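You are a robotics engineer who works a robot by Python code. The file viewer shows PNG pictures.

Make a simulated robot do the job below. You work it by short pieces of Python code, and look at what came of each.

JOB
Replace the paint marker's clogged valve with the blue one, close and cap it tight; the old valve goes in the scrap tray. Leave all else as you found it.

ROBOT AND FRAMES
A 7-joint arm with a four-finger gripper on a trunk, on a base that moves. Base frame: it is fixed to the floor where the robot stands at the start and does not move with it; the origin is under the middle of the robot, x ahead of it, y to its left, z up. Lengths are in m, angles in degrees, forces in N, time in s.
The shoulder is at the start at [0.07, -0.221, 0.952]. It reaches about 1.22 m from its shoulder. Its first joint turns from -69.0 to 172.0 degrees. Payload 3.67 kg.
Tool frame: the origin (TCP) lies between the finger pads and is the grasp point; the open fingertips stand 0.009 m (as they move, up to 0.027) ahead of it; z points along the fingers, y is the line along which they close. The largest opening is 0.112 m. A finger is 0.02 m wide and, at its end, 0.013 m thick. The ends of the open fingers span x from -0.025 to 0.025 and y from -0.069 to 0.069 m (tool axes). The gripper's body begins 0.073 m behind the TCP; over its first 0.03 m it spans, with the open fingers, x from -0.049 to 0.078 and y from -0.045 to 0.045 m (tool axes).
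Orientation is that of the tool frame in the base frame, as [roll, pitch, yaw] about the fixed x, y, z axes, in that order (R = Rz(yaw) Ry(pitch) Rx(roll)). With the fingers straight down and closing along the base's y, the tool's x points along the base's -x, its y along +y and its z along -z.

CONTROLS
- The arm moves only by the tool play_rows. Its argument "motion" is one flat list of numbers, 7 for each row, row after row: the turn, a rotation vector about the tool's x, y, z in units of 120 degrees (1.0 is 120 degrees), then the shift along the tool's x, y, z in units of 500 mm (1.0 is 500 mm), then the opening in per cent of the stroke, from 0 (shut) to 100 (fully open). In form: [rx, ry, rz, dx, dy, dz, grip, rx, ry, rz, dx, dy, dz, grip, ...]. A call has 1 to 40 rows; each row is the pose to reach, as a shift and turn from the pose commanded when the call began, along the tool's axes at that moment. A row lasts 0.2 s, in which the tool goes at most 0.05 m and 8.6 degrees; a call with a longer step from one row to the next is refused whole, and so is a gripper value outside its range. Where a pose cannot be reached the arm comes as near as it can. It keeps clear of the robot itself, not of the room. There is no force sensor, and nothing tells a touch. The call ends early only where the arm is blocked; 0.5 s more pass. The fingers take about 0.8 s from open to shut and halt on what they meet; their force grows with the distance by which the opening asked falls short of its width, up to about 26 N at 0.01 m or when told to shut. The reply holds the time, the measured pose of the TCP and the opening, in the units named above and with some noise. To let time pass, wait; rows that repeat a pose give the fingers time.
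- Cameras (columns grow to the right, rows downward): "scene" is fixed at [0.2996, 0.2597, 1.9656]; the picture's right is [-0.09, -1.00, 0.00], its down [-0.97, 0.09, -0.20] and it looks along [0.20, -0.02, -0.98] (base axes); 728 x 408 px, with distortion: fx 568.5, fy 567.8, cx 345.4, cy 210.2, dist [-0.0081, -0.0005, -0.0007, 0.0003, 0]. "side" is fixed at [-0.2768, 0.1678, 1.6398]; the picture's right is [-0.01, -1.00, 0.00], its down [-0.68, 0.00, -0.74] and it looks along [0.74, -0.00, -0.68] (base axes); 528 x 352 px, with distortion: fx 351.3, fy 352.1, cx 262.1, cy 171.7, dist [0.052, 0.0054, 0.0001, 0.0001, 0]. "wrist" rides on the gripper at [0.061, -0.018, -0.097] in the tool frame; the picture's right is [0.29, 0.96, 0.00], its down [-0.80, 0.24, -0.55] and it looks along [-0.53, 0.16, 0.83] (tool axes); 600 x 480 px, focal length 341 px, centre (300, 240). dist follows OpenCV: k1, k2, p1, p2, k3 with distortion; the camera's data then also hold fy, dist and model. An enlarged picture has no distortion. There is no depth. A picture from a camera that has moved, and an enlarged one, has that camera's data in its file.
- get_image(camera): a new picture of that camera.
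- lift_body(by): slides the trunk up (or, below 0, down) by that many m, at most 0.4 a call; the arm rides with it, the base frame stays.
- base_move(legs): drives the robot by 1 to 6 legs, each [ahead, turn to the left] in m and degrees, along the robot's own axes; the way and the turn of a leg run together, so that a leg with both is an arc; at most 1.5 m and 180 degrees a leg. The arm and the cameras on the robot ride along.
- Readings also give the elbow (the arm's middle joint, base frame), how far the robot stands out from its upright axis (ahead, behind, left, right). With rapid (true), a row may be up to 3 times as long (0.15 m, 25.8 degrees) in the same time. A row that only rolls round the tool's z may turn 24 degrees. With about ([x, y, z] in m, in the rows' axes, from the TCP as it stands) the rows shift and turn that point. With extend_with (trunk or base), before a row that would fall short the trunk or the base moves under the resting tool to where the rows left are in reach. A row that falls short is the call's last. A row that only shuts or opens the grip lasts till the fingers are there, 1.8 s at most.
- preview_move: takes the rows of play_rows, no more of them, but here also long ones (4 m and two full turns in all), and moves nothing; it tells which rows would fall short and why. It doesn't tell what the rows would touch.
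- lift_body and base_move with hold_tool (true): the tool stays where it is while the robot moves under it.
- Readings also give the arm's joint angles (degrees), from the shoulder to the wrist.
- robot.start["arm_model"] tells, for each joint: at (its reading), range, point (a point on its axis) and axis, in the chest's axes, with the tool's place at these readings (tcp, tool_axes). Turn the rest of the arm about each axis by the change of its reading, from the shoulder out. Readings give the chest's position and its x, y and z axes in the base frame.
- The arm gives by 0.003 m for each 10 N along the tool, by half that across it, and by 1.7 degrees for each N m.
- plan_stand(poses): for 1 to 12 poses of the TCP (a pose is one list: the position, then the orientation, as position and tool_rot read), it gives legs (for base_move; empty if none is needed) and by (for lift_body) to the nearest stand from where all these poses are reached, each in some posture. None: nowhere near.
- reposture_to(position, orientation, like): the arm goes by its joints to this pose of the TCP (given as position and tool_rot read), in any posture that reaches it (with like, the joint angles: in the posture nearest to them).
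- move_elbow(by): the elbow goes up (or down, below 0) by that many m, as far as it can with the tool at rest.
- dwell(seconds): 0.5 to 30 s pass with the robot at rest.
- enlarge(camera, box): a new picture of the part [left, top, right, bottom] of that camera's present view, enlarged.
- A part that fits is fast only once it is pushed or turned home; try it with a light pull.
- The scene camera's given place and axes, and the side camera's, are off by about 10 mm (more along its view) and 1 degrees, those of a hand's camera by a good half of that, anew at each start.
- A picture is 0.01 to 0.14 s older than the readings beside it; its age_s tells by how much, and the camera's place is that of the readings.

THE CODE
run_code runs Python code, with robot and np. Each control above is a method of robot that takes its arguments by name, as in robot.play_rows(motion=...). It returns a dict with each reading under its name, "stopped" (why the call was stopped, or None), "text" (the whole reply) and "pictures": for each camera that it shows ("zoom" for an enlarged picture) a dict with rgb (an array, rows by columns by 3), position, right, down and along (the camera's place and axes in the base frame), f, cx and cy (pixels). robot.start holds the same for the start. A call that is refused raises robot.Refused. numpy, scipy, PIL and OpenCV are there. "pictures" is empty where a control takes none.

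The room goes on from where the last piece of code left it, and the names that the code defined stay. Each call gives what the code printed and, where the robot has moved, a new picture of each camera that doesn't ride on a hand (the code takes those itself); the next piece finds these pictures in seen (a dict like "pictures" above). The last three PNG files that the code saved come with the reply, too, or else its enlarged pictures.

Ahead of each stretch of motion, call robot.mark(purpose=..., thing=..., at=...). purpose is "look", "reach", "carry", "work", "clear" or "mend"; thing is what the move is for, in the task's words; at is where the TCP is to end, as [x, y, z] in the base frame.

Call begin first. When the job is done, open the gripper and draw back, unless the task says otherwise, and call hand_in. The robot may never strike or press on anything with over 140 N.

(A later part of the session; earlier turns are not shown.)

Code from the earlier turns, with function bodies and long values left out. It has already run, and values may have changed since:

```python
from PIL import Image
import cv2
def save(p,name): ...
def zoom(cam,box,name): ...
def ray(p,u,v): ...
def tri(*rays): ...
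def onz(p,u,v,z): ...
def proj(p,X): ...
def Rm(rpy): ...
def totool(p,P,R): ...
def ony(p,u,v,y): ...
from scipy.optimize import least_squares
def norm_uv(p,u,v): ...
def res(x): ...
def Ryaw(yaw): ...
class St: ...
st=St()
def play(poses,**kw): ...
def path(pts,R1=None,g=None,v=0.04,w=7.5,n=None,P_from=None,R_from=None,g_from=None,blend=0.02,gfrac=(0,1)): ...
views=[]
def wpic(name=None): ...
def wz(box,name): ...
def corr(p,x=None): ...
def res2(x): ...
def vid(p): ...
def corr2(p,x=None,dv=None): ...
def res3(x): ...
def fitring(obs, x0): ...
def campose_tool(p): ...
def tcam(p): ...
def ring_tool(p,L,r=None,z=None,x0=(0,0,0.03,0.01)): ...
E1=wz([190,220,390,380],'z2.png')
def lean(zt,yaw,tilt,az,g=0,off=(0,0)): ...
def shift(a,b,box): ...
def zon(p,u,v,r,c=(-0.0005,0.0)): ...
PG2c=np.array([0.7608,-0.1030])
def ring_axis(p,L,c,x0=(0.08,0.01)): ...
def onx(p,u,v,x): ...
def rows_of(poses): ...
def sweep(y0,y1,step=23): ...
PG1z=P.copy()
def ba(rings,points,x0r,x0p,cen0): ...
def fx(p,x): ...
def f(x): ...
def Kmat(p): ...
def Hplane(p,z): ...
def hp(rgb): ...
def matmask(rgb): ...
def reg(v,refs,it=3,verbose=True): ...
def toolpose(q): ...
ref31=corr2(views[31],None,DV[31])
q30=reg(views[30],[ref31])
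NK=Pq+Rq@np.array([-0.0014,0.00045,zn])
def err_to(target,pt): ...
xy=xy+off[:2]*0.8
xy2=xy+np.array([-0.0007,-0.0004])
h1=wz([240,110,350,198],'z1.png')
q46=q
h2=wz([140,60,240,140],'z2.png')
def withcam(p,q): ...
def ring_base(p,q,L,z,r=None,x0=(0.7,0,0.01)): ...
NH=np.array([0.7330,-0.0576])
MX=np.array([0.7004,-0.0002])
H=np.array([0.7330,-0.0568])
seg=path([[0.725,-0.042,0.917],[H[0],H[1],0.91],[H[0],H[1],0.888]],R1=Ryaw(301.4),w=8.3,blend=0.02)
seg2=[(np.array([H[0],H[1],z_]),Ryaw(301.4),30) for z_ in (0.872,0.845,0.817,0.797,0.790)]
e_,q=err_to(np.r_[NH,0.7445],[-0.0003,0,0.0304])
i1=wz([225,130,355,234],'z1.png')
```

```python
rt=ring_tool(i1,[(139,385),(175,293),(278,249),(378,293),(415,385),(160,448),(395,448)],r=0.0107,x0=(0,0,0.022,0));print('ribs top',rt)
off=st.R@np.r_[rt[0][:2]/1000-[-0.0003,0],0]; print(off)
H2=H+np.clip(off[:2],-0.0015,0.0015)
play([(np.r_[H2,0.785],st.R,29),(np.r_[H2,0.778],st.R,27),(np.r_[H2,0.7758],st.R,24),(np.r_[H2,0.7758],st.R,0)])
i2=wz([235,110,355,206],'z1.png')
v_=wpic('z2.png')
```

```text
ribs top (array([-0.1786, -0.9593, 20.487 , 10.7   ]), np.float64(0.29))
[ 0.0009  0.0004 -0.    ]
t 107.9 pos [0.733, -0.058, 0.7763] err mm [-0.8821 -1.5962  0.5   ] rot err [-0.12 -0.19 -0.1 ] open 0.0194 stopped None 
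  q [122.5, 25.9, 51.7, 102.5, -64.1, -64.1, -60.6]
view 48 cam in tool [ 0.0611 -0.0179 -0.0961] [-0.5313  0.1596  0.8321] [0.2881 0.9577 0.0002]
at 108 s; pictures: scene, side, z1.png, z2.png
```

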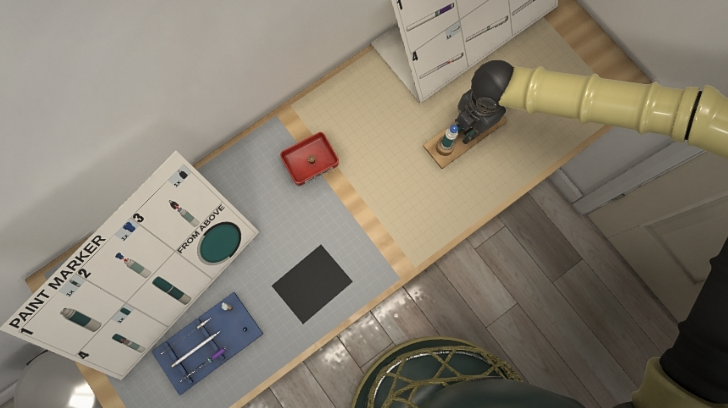

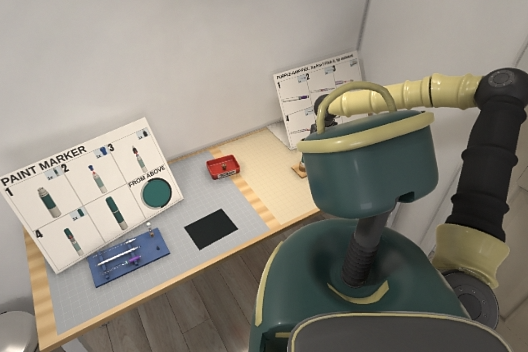

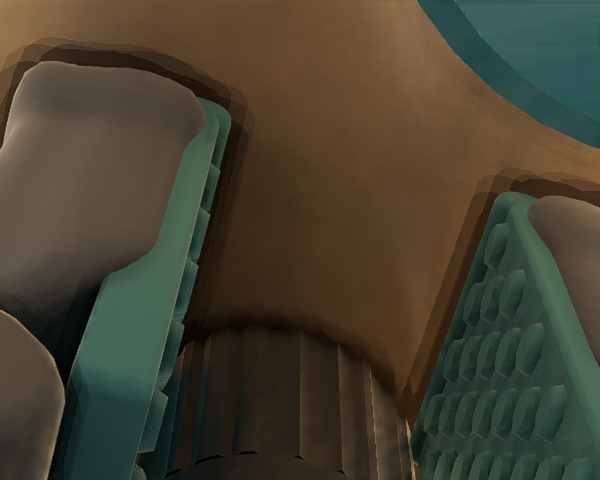

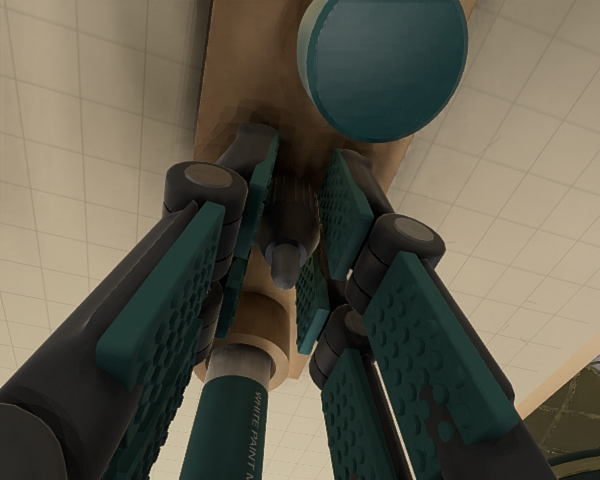

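```python
robot.mark(purpose='carry',thing="paint marker's nib holder onto the neck",at=[0.7004,0.0,0.884])
seg=[(np.r_[H2,z_],st.R,0) for z_ in (0.779,0.79,0.815,0.845,0.872,0.888)]
seg2=path([[H2[0],H2[1],0.915],[0.7003,0.0005,0.922],[0.7003,0.0005,0.902]],R1=Ryaw(415),w=8.3,blend=0.02,P_from=np.r_[H2,0.888])
play(seg+seg2)
e_,q=err_to(np.r_[MX,0.8655],[-0.0003,0,0.0287]); q49=q
j1=wz([235,110,355,206],'z1.png'); save(views[-1],'z2.png')
now=robot.enlarge(camera='scene',box=[425,112,475,162])['pictures']['zoom'];save(now,'z3.png')
```

```text
t 113.2 pos [0.7004, 0.0004, 0.9029] err mm [ 0.1 -0.1  0.9] rot err [ 0.11 -0.2  -0.1 ] open 0.0194 stopped None 
  q [118.2, 27.9, 73.5, 101.6, -66.3, -83.0, -166.3]
view 49 cam in tool [ 0.0597 -0.0174 -0.0967] [-0.532   0.1593  0.8316] [0.2884 0.9575 0.0011]
reg 692 patches, med px 0.031 dx [ 0.1492  0.5411 -0.5119 -5.167  -2.0741  1.1865]
true-cmd [-0.062  -1.5401  0.4908] tilt [-0.28 -0.16 -0.1 ] target - point [ 0.2536  1.2282 -8.292 ]
at 113 s; pictures: scene, side, z1.png, z2.png, z3.png
```

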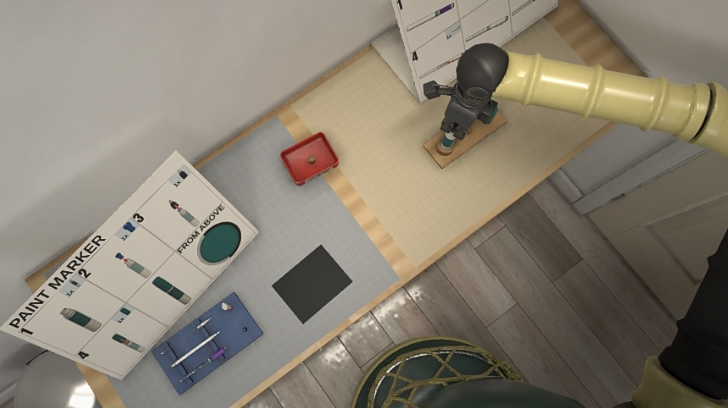

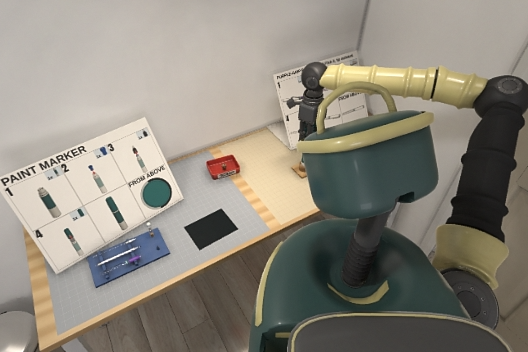

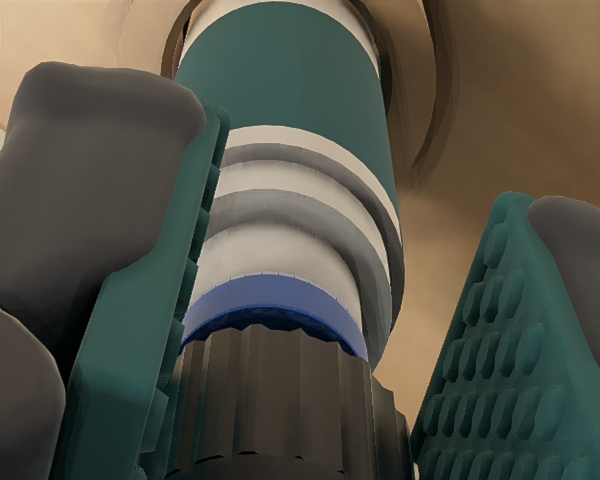

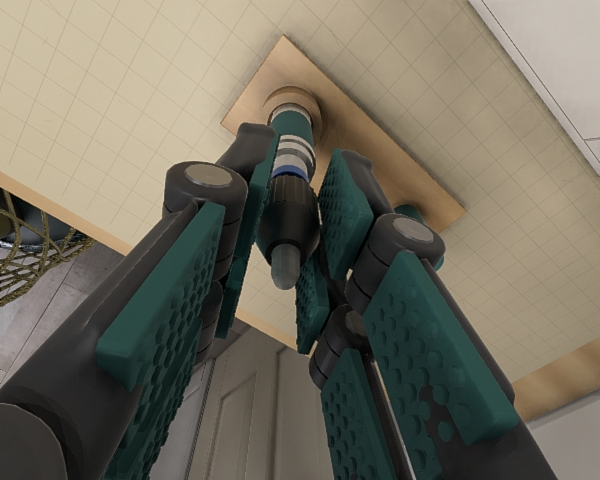

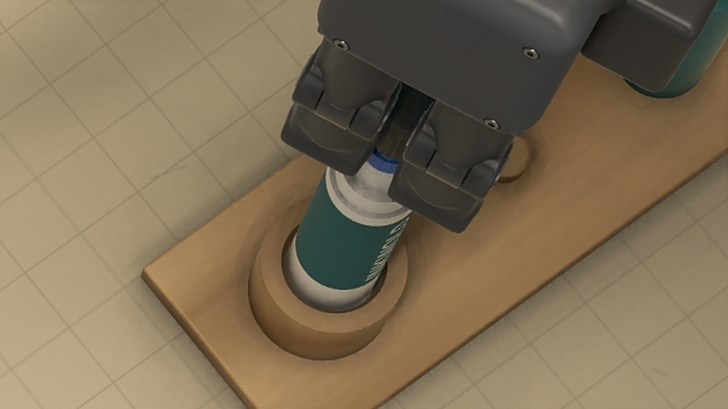

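```python
Pq,Rq=toolpose(q49); zn=Pq[2]-0.8582; print(zn)
print('head bottom',ring_tool(j1,[(187,312),(225,284),(275,274),(325,289),(360,333)],z=zn,x0=(0,0,0,0.008)),ring_tool(j1,[(187,312),(225,284),(275,274),(325,289),(360,333)],r=0.00824,x0=(0,0,0.044,0.008)))
print('label top',ring_tool(j1,[(231,131),(275,125),(330,138),(375,173),(398,215)],z=zn+0.0263,r=0.01266))
print('label bottom',ring_tool(j1,[(177,72),(215,22),(280,1),(345,24),(380,77)],z=zn+0.076,x0=(0,0,0,0.0126)))
print('holder ribs top',ring_tool(j1,[(170,475),(210,459),(250,453),(300,458),(343,474)],z=0.0077,r=0.0107))
print('marker in tool by reg',Rq.T@(np.r_[MX,0.8582]-Pq)*1000)
```

```text
0.04429075529993465
head bottom (array([ 0.8459, -0.4065, 44.2908,  8.0539]), np.float64(0.11)) (array([-0.3658, -0.1376, 47.1298,  8.24  ]), np.float64(0.11))
label top (array([ 0.4965, -0.6402, 70.5908, 12.66  ]), np.float64(0.05))
label bottom (array([  0.5867,  -0.9184, 120.2908,  12.7795]), np.float64(0.09))
holder ribs top (array([ 0.482 , -0.0522,  7.7   , 10.7   ]), np.float64(0.03))
marker in tool by reg [ 0.8888 -0.5794 44.2863]
at 113 s; pictures: none, as the robot has not moved
```

```python
xy=st.P[:2]+np.array([0.0,0.0009])
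play([(np.r_[xy,z_],st.R,0) for z_ in (0.899,0.895,0.890,0.885,0.882,0.8803)])
e_,q=err_to(np.r_[MX,0.8458],[-0.0003,0,0.0287])
j2=wz([250,140,340,212],'z1.png')
j3=wz([200,60,400,220],'z2.png')
```

```text
t 114.7 pos [0.7001, 0.0002, 0.8814] err mm [-0.2 -1.2  1.1] rot err [ 0.08 -0.06 -0.2 ] open 0.0194 stopped None 
  q [116.9, 27.9, 73.0, 102.3, -67.6, -81.8, -165.5]
view 50 cam in tool [ 0.0591 -0.0195 -0.0973] [-0.5298  0.1613  0.8327] [ 0.288   0.9576 -0.0024]
reg 777 patches, med px 0.068 dx [ 2.3246  0.9402 -1.1561 -4.8611 -0.2561  1.2236]
true-cmd [-0.1346 -1.444   0.5235] tilt [-0.25 -0.14 -0.23] target - point [ 0.3381  0.2151 -6.3245]
at 115 s; pictures: scene, side, z1.png, z2.png
```

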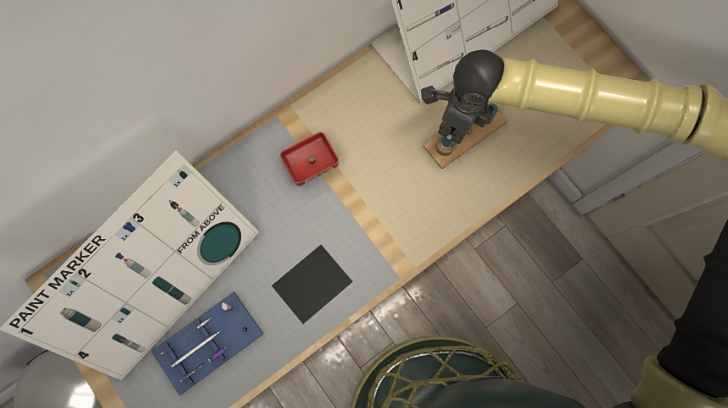

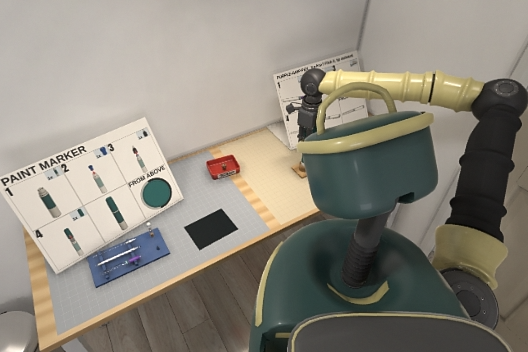

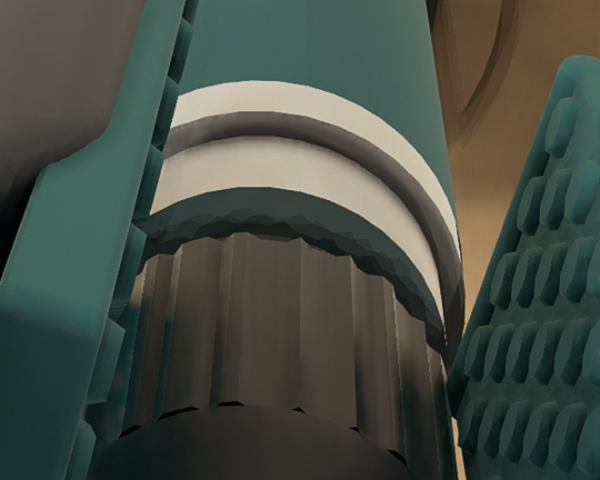

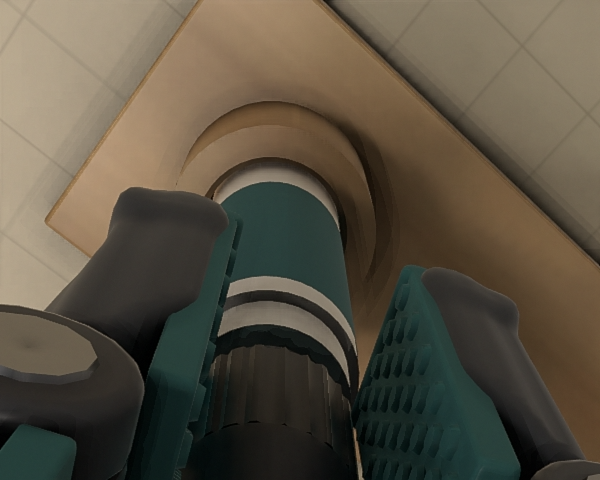

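```python
SC=np.array([xy[0],xy[1],0.7555])
robot.mark(purpose='work',thing="paint marker's nib holder: screw on",at=[xy[0],xy[1],0.877])
ys=sweep(415,235)
play([lean(0.8792,415,0,240),lean(0.8783,415,0,240)]+[lean(0.8783-(415-y_)*0.0025/360,y_,0,240) for y_ in ys])
e_,q=err_to(np.r_[MX,0.8458],[-0.0003,0,0.0287])
j4=wz([250,140,340,212],'z1.png')
j5=wz([200,60,400,220],'z2.png')
now=robot.enlarge(camera='scene',box=[425,112,475,162])['pictures']['zoom'];save(now,'z3.png')
```

```text
t 117.2 pos [0.7, 0.0012, 0.8802] err mm [-0.3  -0.2   3.15] rot err [ 0.08 -0.06  0.2 ] open 0.0194 stopped None 
  q [136.4, 17.0, 46.4, 102.2, -46.6, -62.5, 1.0]
view 51 cam in tool [ 0.0611 -0.0189 -0.0982] [-0.5296  0.1606  0.833 ] [ 0.289   0.9573 -0.0007]
reg 719 patches, med px 0.025 dx [ 0.0517 -0.2114 -1.7627  1.0364  1.8319  4.8384]
true-cmd [ 0.1232 -0.8316  2.6127] tilt [0.14 0.03 0.45] target - point [-0.1758 -1.0854 -5.1633]
at 117 s; pictures: scene, side, z1.png, z2.png, z3.png
```

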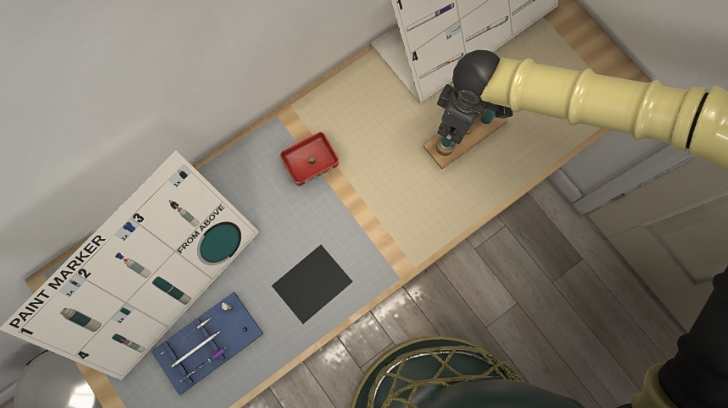

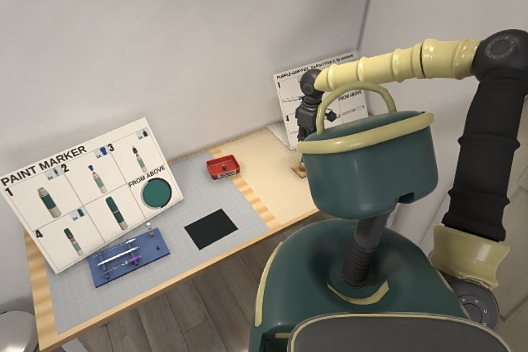

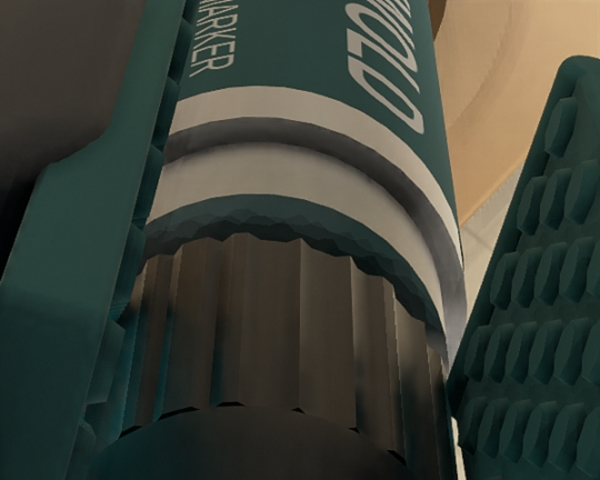

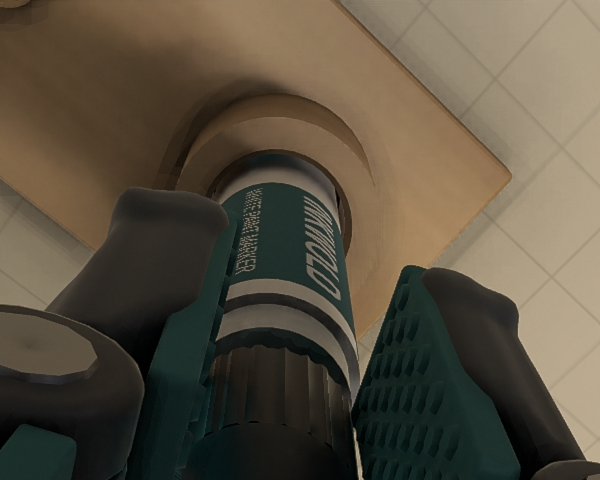

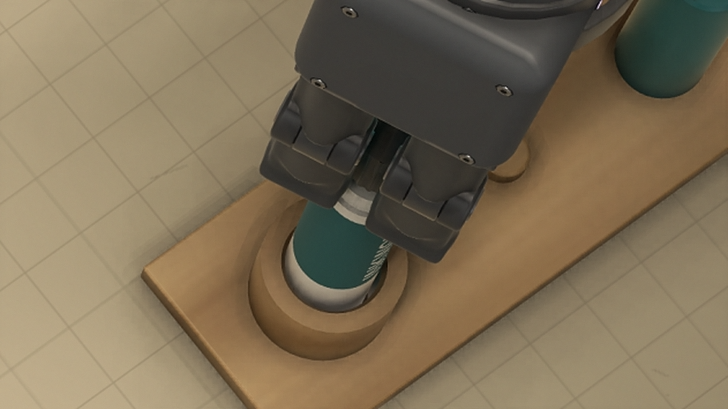

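```python
ys=sweep(235,30)
play([lean(0.8783-(415-y_)*0.0025/360,y_,0,240) for y_ in ys])
e_,q=err_to(np.r_[MX,0.8458],[-0.0003,0,0.0287])
j6=wz([250,140,340,212],'z1.png')
robot.mark(purpose='work',thing="paint marker's nib holder: new grip for the next turn",at=[xy[0],xy[1],0.878])
play([lean(0.8778,30,0,240),lean(0.8778,30,0,240,g=36)]+[lean(0.8778,y_,0,240,g=36) for y_ in sweep(30,418)])
e_,q=err_to(np.r_[MX,0.8458],[-0.0003,0,0.0287])
j7=wz([215,140,365,260],'z2.png')
now=robot.enlarge(camera='scene',box=[425,112,475,162])['pictures']['zoom'];save(now,'z3.png')
```

```text
t 119.6 pos [0.7009, 0.0017, 0.8797] err mm [0.6    0.3    4.0736] rot err [-0.17 -0.1   0.1 ] open 0.0194 stopped None 
  q [153.8, -14.1, 13.1, 102.3, 8.3, -49.1, 162.6]
view 52 cam in tool [ 0.059  -0.0175 -0.0972] [-0.5317  0.1606  0.8316] [ 0.288   0.9576 -0.0008]
reg 932 patches, med px 0.037 dx [ 1.1986  1.0452 -1.5828 -3.1261 -1.5911  0.8978]
true-cmd [ 0.2314 -0.5148  2.8754] tilt [-0.45 -0.08  0.06] target - point [ 0.087  -0.7083 -4.0035]
t 124.2 pos [0.6985, 0.0019, 0.879] err mm [-1.8  0.5  1.2] rot err [ 0.01 -0.36  0.2 ] open 0.0399 stopped None 
  q [114.2, 28.3, 76.2, 102.5, -69.9, -83.9, -167.7]
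view 53 cam in tool [ 0.0611 -0.0165 -0.0964] [-0.5325  0.1592  0.8314] [0.2884 0.9574 0.0014]
reg 725 patches, med px 0.034 dx [-0.125   0.8209 -1.4336 -4.2286 -1.7262  0.5726]
true-cmd [-0.7549  0.0432 -0.4644] tilt [-0.36 -0.28  0.16] target - point [ 0.8712 -1.2086 -2.8374]
at 124 s; pictures: scene, side, z1.png, z2.png, z3.png
```

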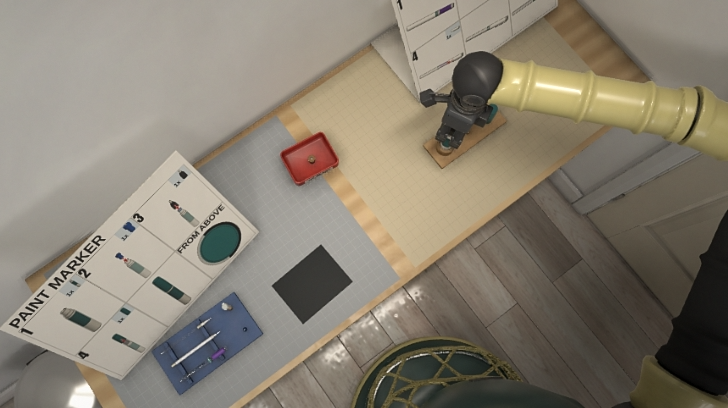

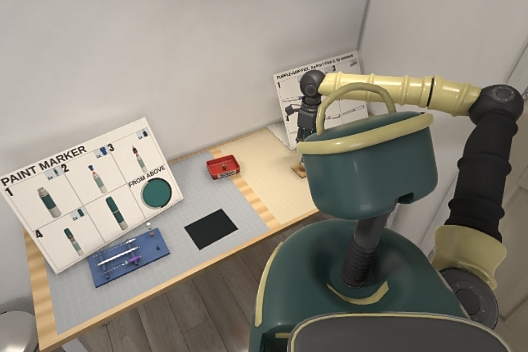

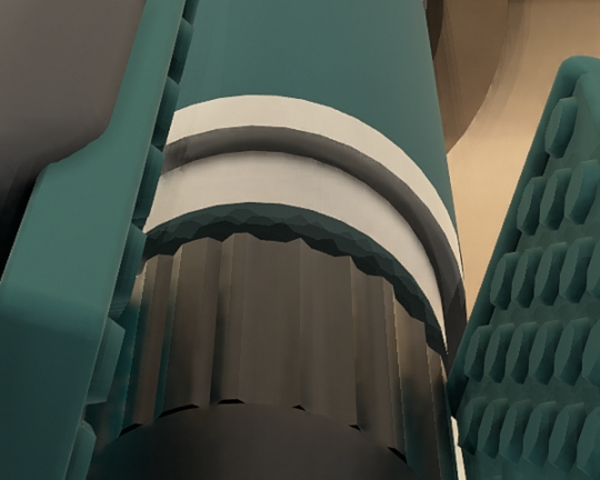

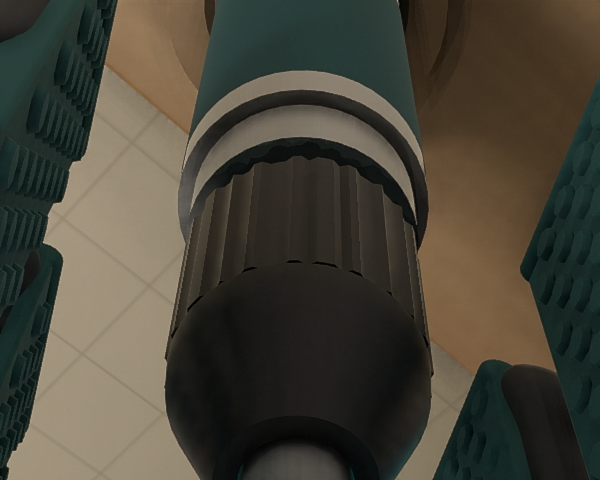

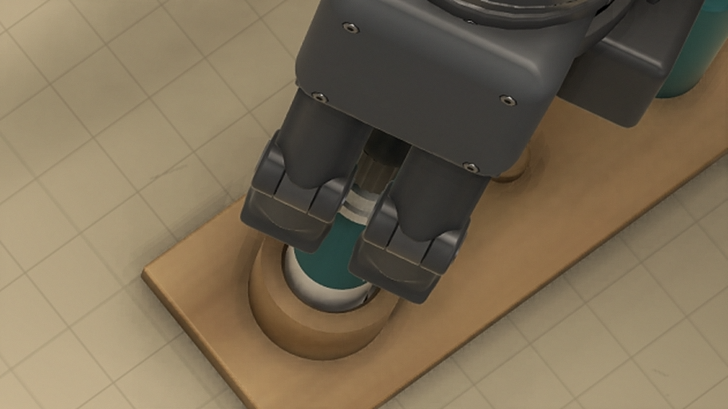

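```python
robot.mark(purpose='work',thing="paint marker's nib holder: screw on",at=[xy[0],xy[1],0.875])
SC=np.array([xy[0]+0.0002,xy[1]-0.0004,0.7555])
play([lean(0.8798,418,0,240,g=28),lean(0.8798,418,0,240),lean(0.8786,418,0,240),lean(0.8776,418,0,240)]+[lean(0.8776-(418-y_)*0.0025/360,y_,0,240) for y_ in sweep(418,28)])
e_,q=err_to(np.r_[MX,0.8458],[-0.0003,0,0.0287])
j8=wz([250,140,340,212],'z1.png')
robot.mark(purpose='work',thing="paint marker's nib holder: new grip for the last turn",at=[xy[0],xy[1],0.877])
play([lean(0.877,28,0,240),lean(0.877,28,0,240,g=36)]+[lean(0.877,y_,0,240,g=36) for y_ in sweep(28,418)])
e_,q=err_to(np.r_[MX,0.8458],[-0.0003,0,0.0287])
j9=wz([215,140,365,260],'z2.png')
now=robot.enlarge(camera='scene',box=[425,112,475,162])['pictures']['zoom'];save(now,'z3.png')
```

```text
t 129.2 pos [0.6994, -0.0005, 0.8787] err mm [-1.1    -1.5     3.8083] rot err [ 0.   -0.22 -0.5 ] open 0.0188 stopped None 
  q [153.5, -12.9, 14.1, 102.5, 6.4, -48.6, 166.5]
view 54 cam in tool [ 0.0609 -0.0198 -0.0959] [-0.53    0.1607  0.8326] [ 0.29    0.957  -0.0002]
reg 183 patches, med px 0.118 dx [ 2.7399 -1.2263  0.3292  0.2873  4.8267 -0.8944]
true-cmd [ 0.1956 -1.0926  3.2956] tilt [ 0.03  0.11 -0.53] target - point [ 0.0256  0.0169 -3.6877]
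t 134.1 pos [0.7005, -0.0001, 0.8783] err mm [ 0.  -1.1  1.3] rot err [ 0.12 -0.19 -0.  ] open 0.0401 stopped None 
  q [113.8, 28.6, 76.6, 102.6, -70.1, -84.0, -167.5]
view 55 cam in tool [ 0.061  -0.0198 -0.0974] [-0.5307  0.1583  0.8326] [0.2875 0.9578 0.0012]
reg 692 patches, med px 0.077 dx [ 1.0764  0.2202 -1.4317 -3.917  -3.0294 -1.1727]
true-cmd [-0.6113 -0.2281  0.4788] tilt [-0.11 -0.24 -0.19] target - point [ 0.5521 -0.664  -2.9789]
at 134 s; pictures: scene, side, z1.png, z2.png, z3.png
```

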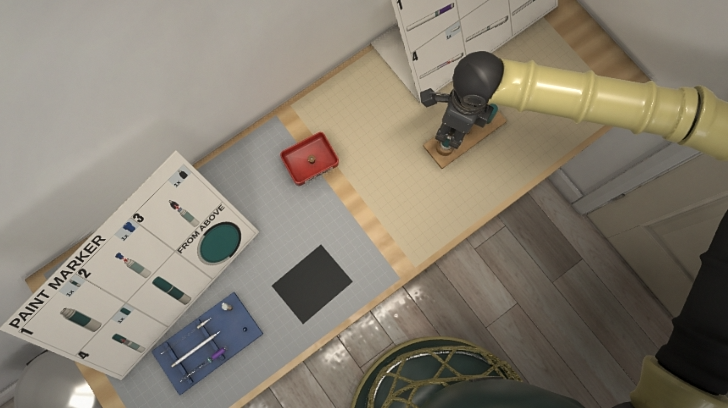

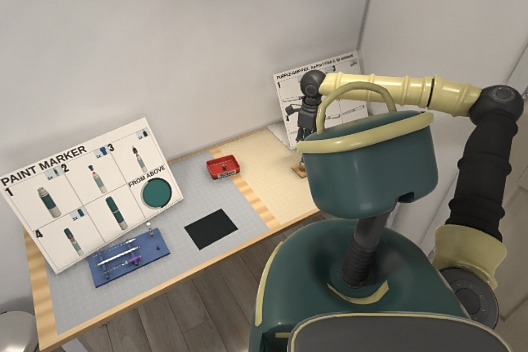

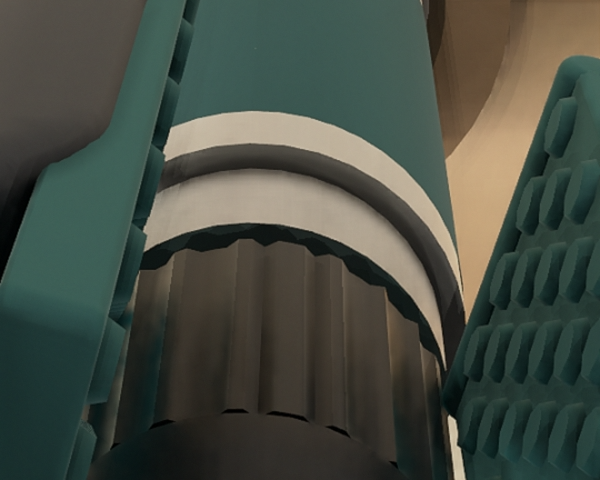

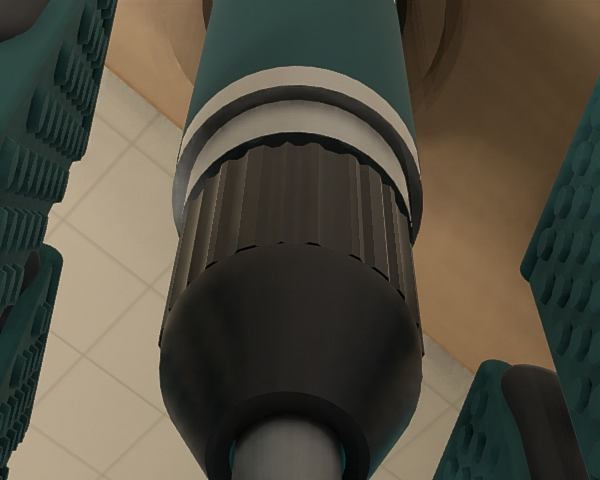

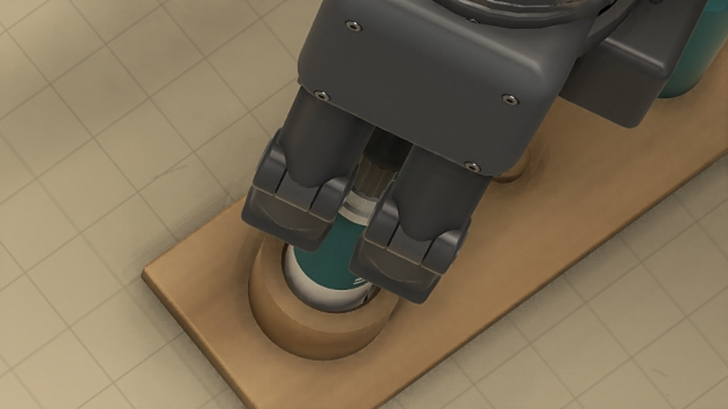

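```python
robot.mark(purpose='work',thing="paint marker's nib holder: wedge and screw tight",at=[float(x) for x in lean(0.875,100,7,240)[0]])
play([lean(0.8772,418,0,240,g=28),lean(0.8772,418,0,240)]+[lean(0.8772,418,t_,240) for t_ in (1.5,4,6,7)])
play([lean(0.8772-(418-y_)*0.0025/360,y_,7,240) for y_ in sweep(418,140)])
v_=wpic()
k1=wz([250,140,340,212],'z1.png')
k2=wz([200,60,400,220],'z2.png')
ka=robot.enlarge(camera='scene',box=[430,122,470,162])['pictures']['zoom'];save(ka,'z3.png')
```

```text
t 136.1 pos [0.6929, -0.011, 0.8783] err mm [-0.1843  0.8445  2.0071] rot err [-0.21 -0.16 -0.01] open 0.0191 stopped None 
  q [113.2, 33.2, 78.0, 107.2, -72.9, -78.8, -166.6]
t 139.2 pos [0.6939, -0.0124, 0.8763] err mm [ 0.6981 -0.7593  1.9233] rot err [-0.13 -0.17  0.23] open 0.0191 stopped None 
  q [141.3, 17.7, 40.4, 107.1, -42.8, -51.3, 92.4]
view 56 cam in tool [ 0.0608 -0.018  -0.0968] [-0.5323  0.1579  0.8317] [0.2883 0.9576 0.0028]
at 139 s; pictures: scene, side, z1.png, z2.png, z3.png
```

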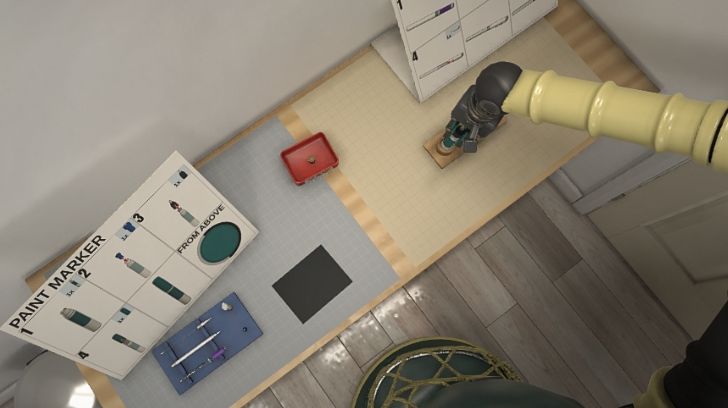

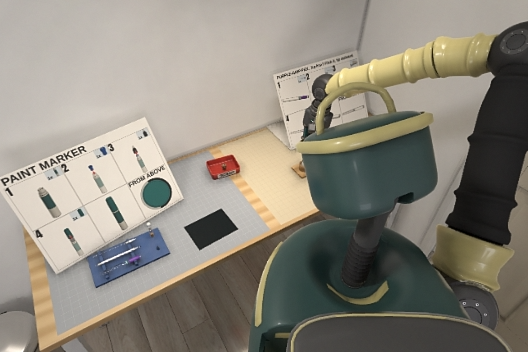

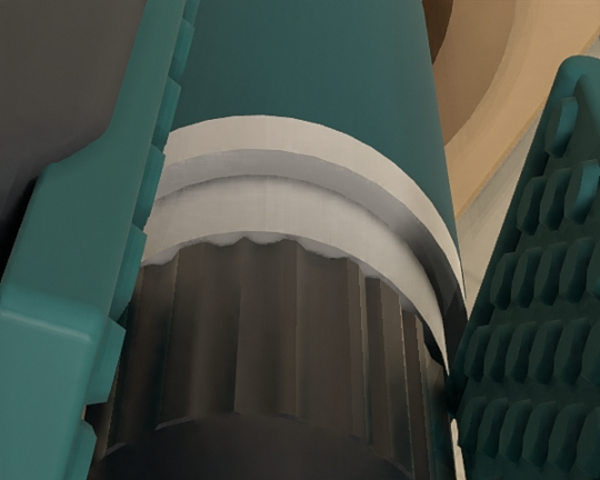

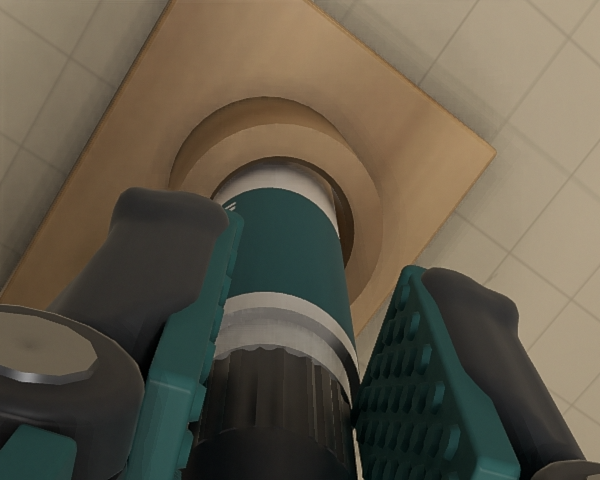

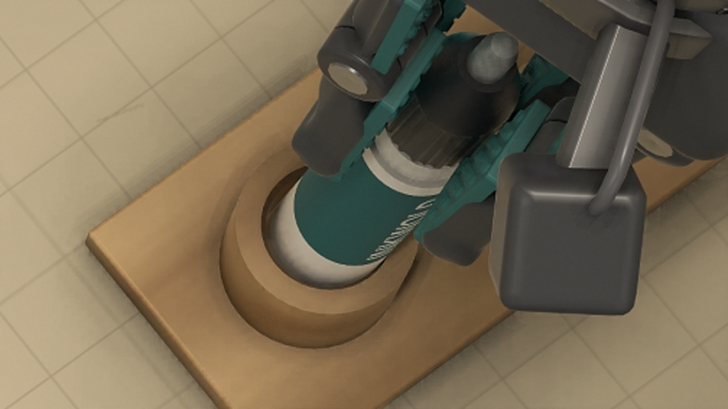

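```python
play([lean(0.8772-(418-y_)*0.0025/360,y_,7,240) for y_ in (134,124,113,102,92,85)])
v_=wpic()
k3=wz([250,140,340,212],'z1.png')
k4=wz([200,60,400,220],'z2.png')
kb=robot.enlarge(camera='scene',box=[430,122,470,162])['pictures']['zoom'];save(kb,'z3.png')
```

```text
t 140.7 pos [0.6937, -0.0119, 0.876] err mm [ 0.4748 -0.2996  2.0024] rot err [-0.06 -0.22  0.61] open 0.0191 stopped None 
  q [147.4, 9.3, 30.5, 107.1, -26.9, -44.9, 134.6]
view 57 cam in tool [ 0.0604 -0.0171 -0.0965] [-0.5299  0.1577  0.8333] [0.2882 0.9576 0.0019]
at 141 s; pictures: scene, side, z1.png, z2.png, z3.png
```

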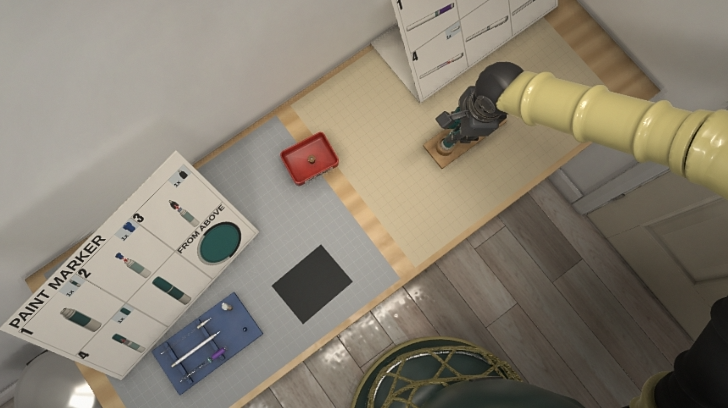

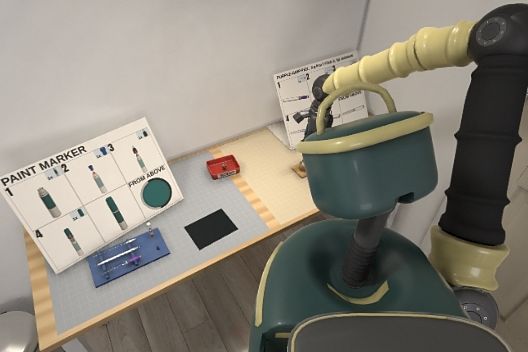

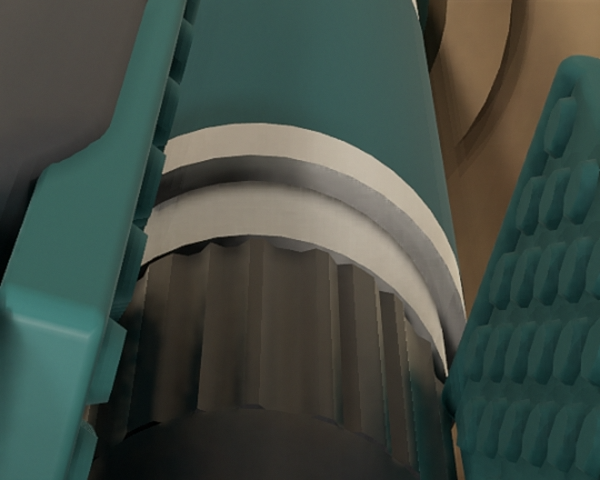

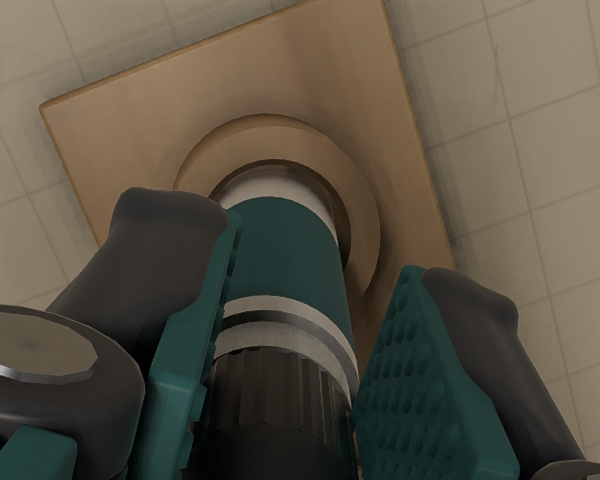

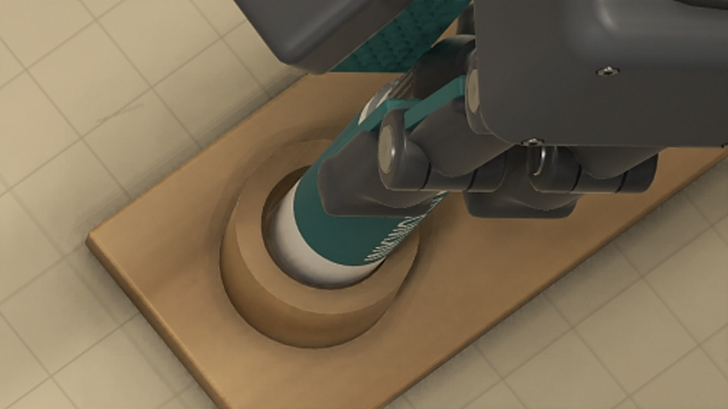

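```python
play([lean(0.8749,y_,7,240) for y_ in (81,77,75)])
v_=wpic()
k5=wz([250,140,340,212],'z1.png')
kc=robot.enlarge(camera='scene',box=[430,122,470,162])['pictures']['zoom'];save(kc,'z3.png')
def unwrap(p,r,z0,z1,c=(-0.0003,0)):
    q=tcam(p); az=np.radians(np.arange(-35,45,0.25)); zs=np.linspace(z0,z1,60)
    X=np.stack(np.broadcast_arrays(c[0]+r*np.cos(az)[None],c[1]+r*np.sin(az)[None],zs[:,None]),-1)
    D=X-q['position']; zc=D@q['along']
    u=q['cx']+q['f']*(D@q['right'])/zc; v=q['cy']+q['f']*(D@q['down'])/zc
    return cv2.remap(np.asarray(p['rgb']),u.astype(np.float32),v.astype(np.float32),cv2.INTER_LINEAR)
im=np.vstack([unwrap(p,0.011,0.031,0.006) for p in (k1,k3,k5)]); im=np.clip(im.astype(float)*1.8,0,255).astype(np.uint8)
Image.fromarray(cv2.resize(im,None,fx=2,fy=2)).save('z2.png')
```

```text
t 141.5 pos [0.6935, -0.0119, 0.8759] err mm [ 0.2756 -0.2983  1.89  ] rot err [-0.06 -0.38  0.75] open 0.0191 stopped None 
  q [148.7, 7.2, 28.4, 107.3, -23.0, -43.5, 141.3]
view 58 cam in tool [ 0.0603 -0.0193 -0.0969] [-0.5312  0.1585  0.8323] [0.2861 0.9582 0.0002]
at 141 s; pictures: scene, side, z1.png, z3.png, z2.png
```

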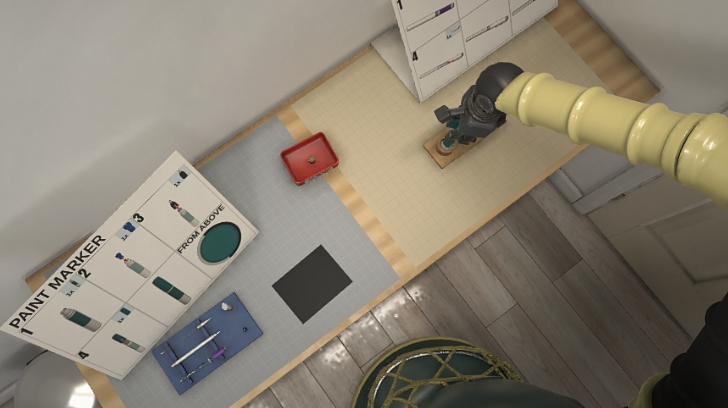

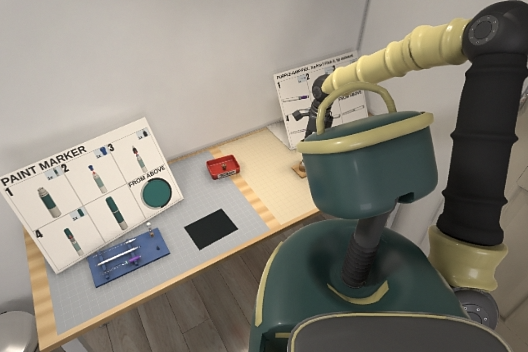

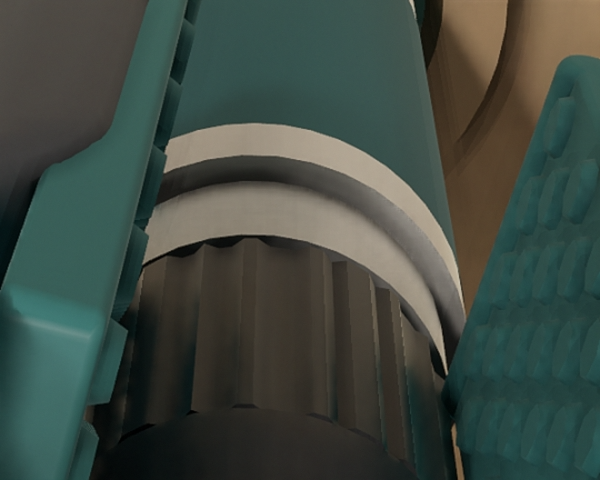

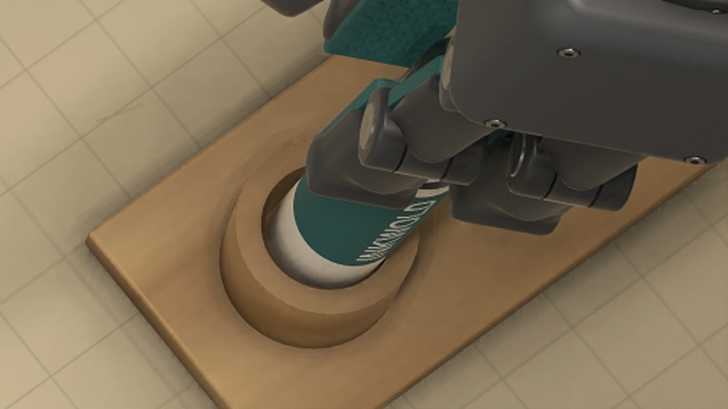

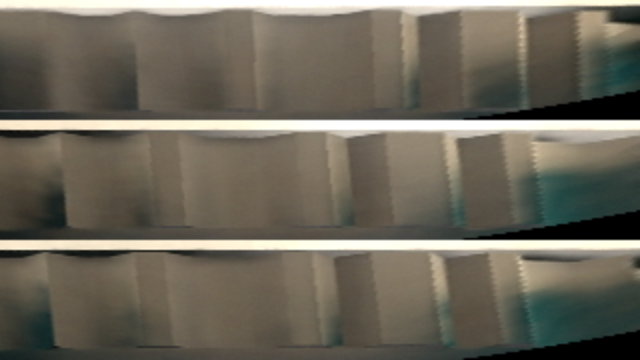

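```python
robot.mark(purpose='clear',thing="paint marker's nib holder",at=[SC[0],SC[1],0.925])
play([lean(0.8755,75,5.5,240),lean(0.8753,75,3,240),lean(0.875,75,1,240),lean(0.875,75,0,240),lean(0.875,75,0,240,g=38)]+[lean(z_,75,0,240,g=38) for z_ in (0.881,0.897,0.915)])
e_,q=err_to(np.r_[MX,0.8458],[0,0,0]); q59=q
l1=wz([230,110,360,214],'z1.png')
robot.mark(purpose='reach',thing="paint marker's cap",at=[PG2c[0],PG2c[1],0.79])
play(path([[SC[0],SC[1],0.935],[PG2c[0],PG2c[1],0.92],[PG2c[0],PG2c[1],0.835]],R1=Ryaw(90),v=0.04,blend=0.05))
v60=wpic('z2.png')
l2=wz([225,115,365,227],'z3.png')
```

```text
t 143.7 pos [0.7, 0.002, 0.9162] err mm [-0.5  1.   1.2] rot err [-0.15 -0.17 -0.2 ] open 0.0428 stopped None 
  q [149.5, 3.5, 29.6, 100.9, -21.5, -55.2, 142.4]
view 59 cam in tool [ 0.0607 -0.0184 -0.0977] [-0.5299  0.1623  0.8324] [ 0.2903  0.957  -0.0018]
reg 331 patches, med px 0.03 dx [ 0.1719  1.1345 -0.8268 -4.2457 -1.0934  0.4579]
true-cmd [-0.5235  1.4275  1.3581] tilt [-0.46 -0.28 -0.14] target - point [  0.4235  -2.6275 -70.5581]
t 145.7 pos [0.7595, -0.1032, 0.8356] err mm [-1.3 -0.2  0.6] rot err [-0.2 -0.   0.3] open 0.0428 stopped None 
  q [140.8, 11.5, 25.2, 98.7, -31.3, -52.1, 123.9]
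view 60 cam in tool [ 0.0609 -0.0189 -0.0962] [-0.5292  0.1592  0.8334] [ 0.286   0.9583 -0.0015]
at 146 s; pictures: scene, side, z1.png, z2.png, z3.png
```

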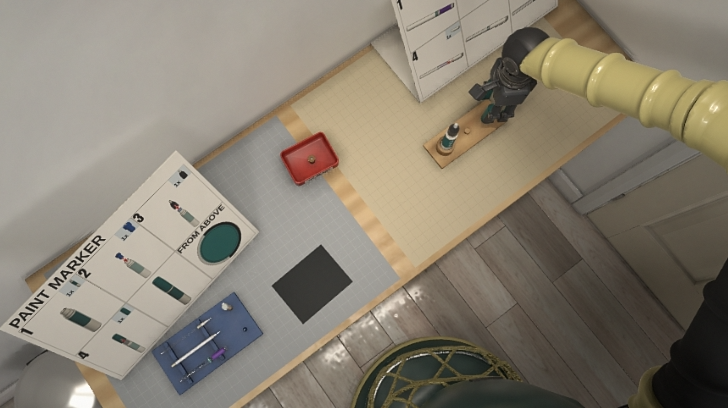

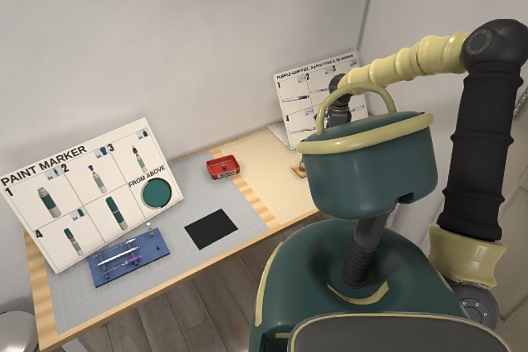

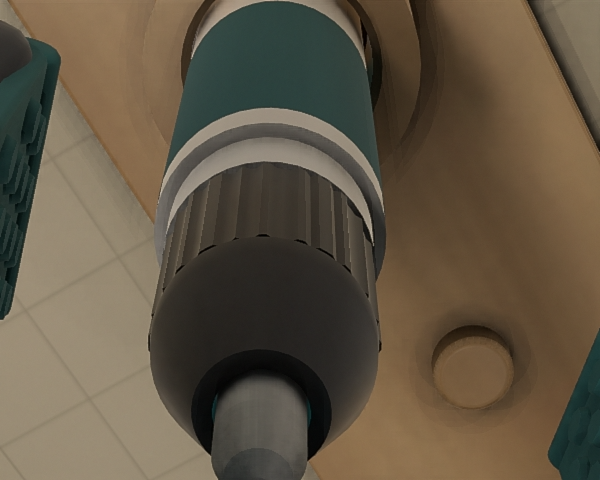

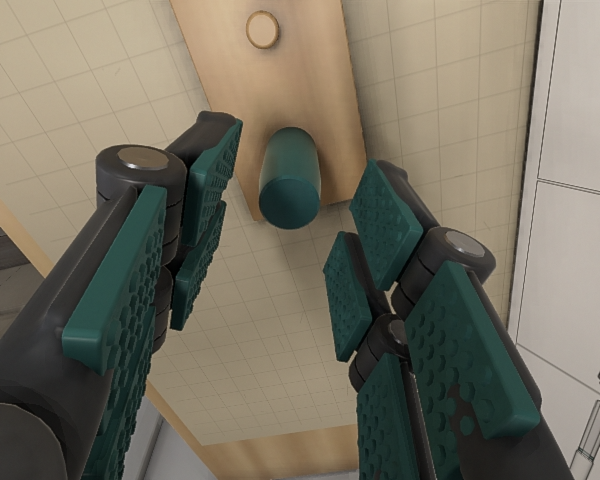

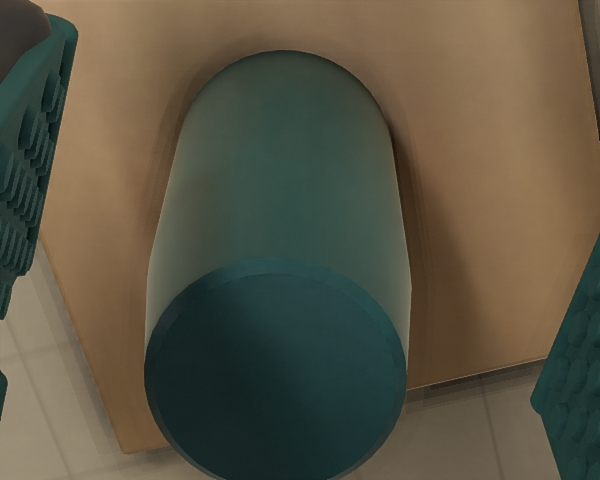

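```python
ct=ring_tool(l2,[(155,378),(396,378),(277,274),(190,303),(362,303),(185,452),(365,452)],r=0.01052,x0=(0,0,0.03,0));print('cap top',ct)
print('cap foot',ring_tool(l2,[(185,118),(222,70),(286,50),(350,71),(389,124)],r=0.0129,x0=(0,0,0.09,0)))
print('marker: label top',ring_base(l1,q59,[(163,180),(205,126),(272,108),(340,130),(379,185)],0.832),'cone top',ring_base(l1,q59,[(191,405),(212,365),(262,350),(310,367),(331,410)],0.8796,x0=(0.7,0,0.006)))
off=st.R@np.r_[ct[0][:2]/1000-[-0.0003,0],0]; print(off)
Cp=st.P[:2]+np.clip(off[:2],-0.002,0.002)
play(path([[Cp[0],Cp[1],0.790]],g=32,n=4)+[(np.r_[Cp,0.790],st.R,0)])
v_=wpic('z1.png')
m1=wz([190,220,390,380],'z2.png')
print('cap in hand vs first grip px',shift(E1,m1,(170,70,400,260)))
```

```text
cap top (array([-0.8832,  0.6101, 28.995 , 10.52  ]), np.float64(0.2))
cap foot (array([ 0.3804,  0.3594, 85.649 , 12.9   ]), np.float64(0.01))
marker: label top (array([ 0.6993, -0.0006,  0.0127]), np.float64(0.08)) cone top (array([ 0.6993, -0.0006,  0.006 ]), np.float64(0.09))
[ 0.0006 -0.0006  0.    ]
t 147.4 pos [0.7601, -0.1052, 0.7889] err mm [-1.3101 -1.6168 -1.1   ] rot err [ 0.   0.1 -0.1] open 0.0237 stopped None 
  q [137.5, 11.1, 24.4, 99.4, -33.2, -48.3, 125.5]
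view 61 cam in tool [ 0.0607 -0.018  -0.0968] [-0.5308  0.1602  0.8322] [ 0.2882  0.9576 -0.0006]
cap in hand vs first grip px [ 3.6985 21.4296]
at 147 s; pictures: scene, side, z1.png, z2.png
```

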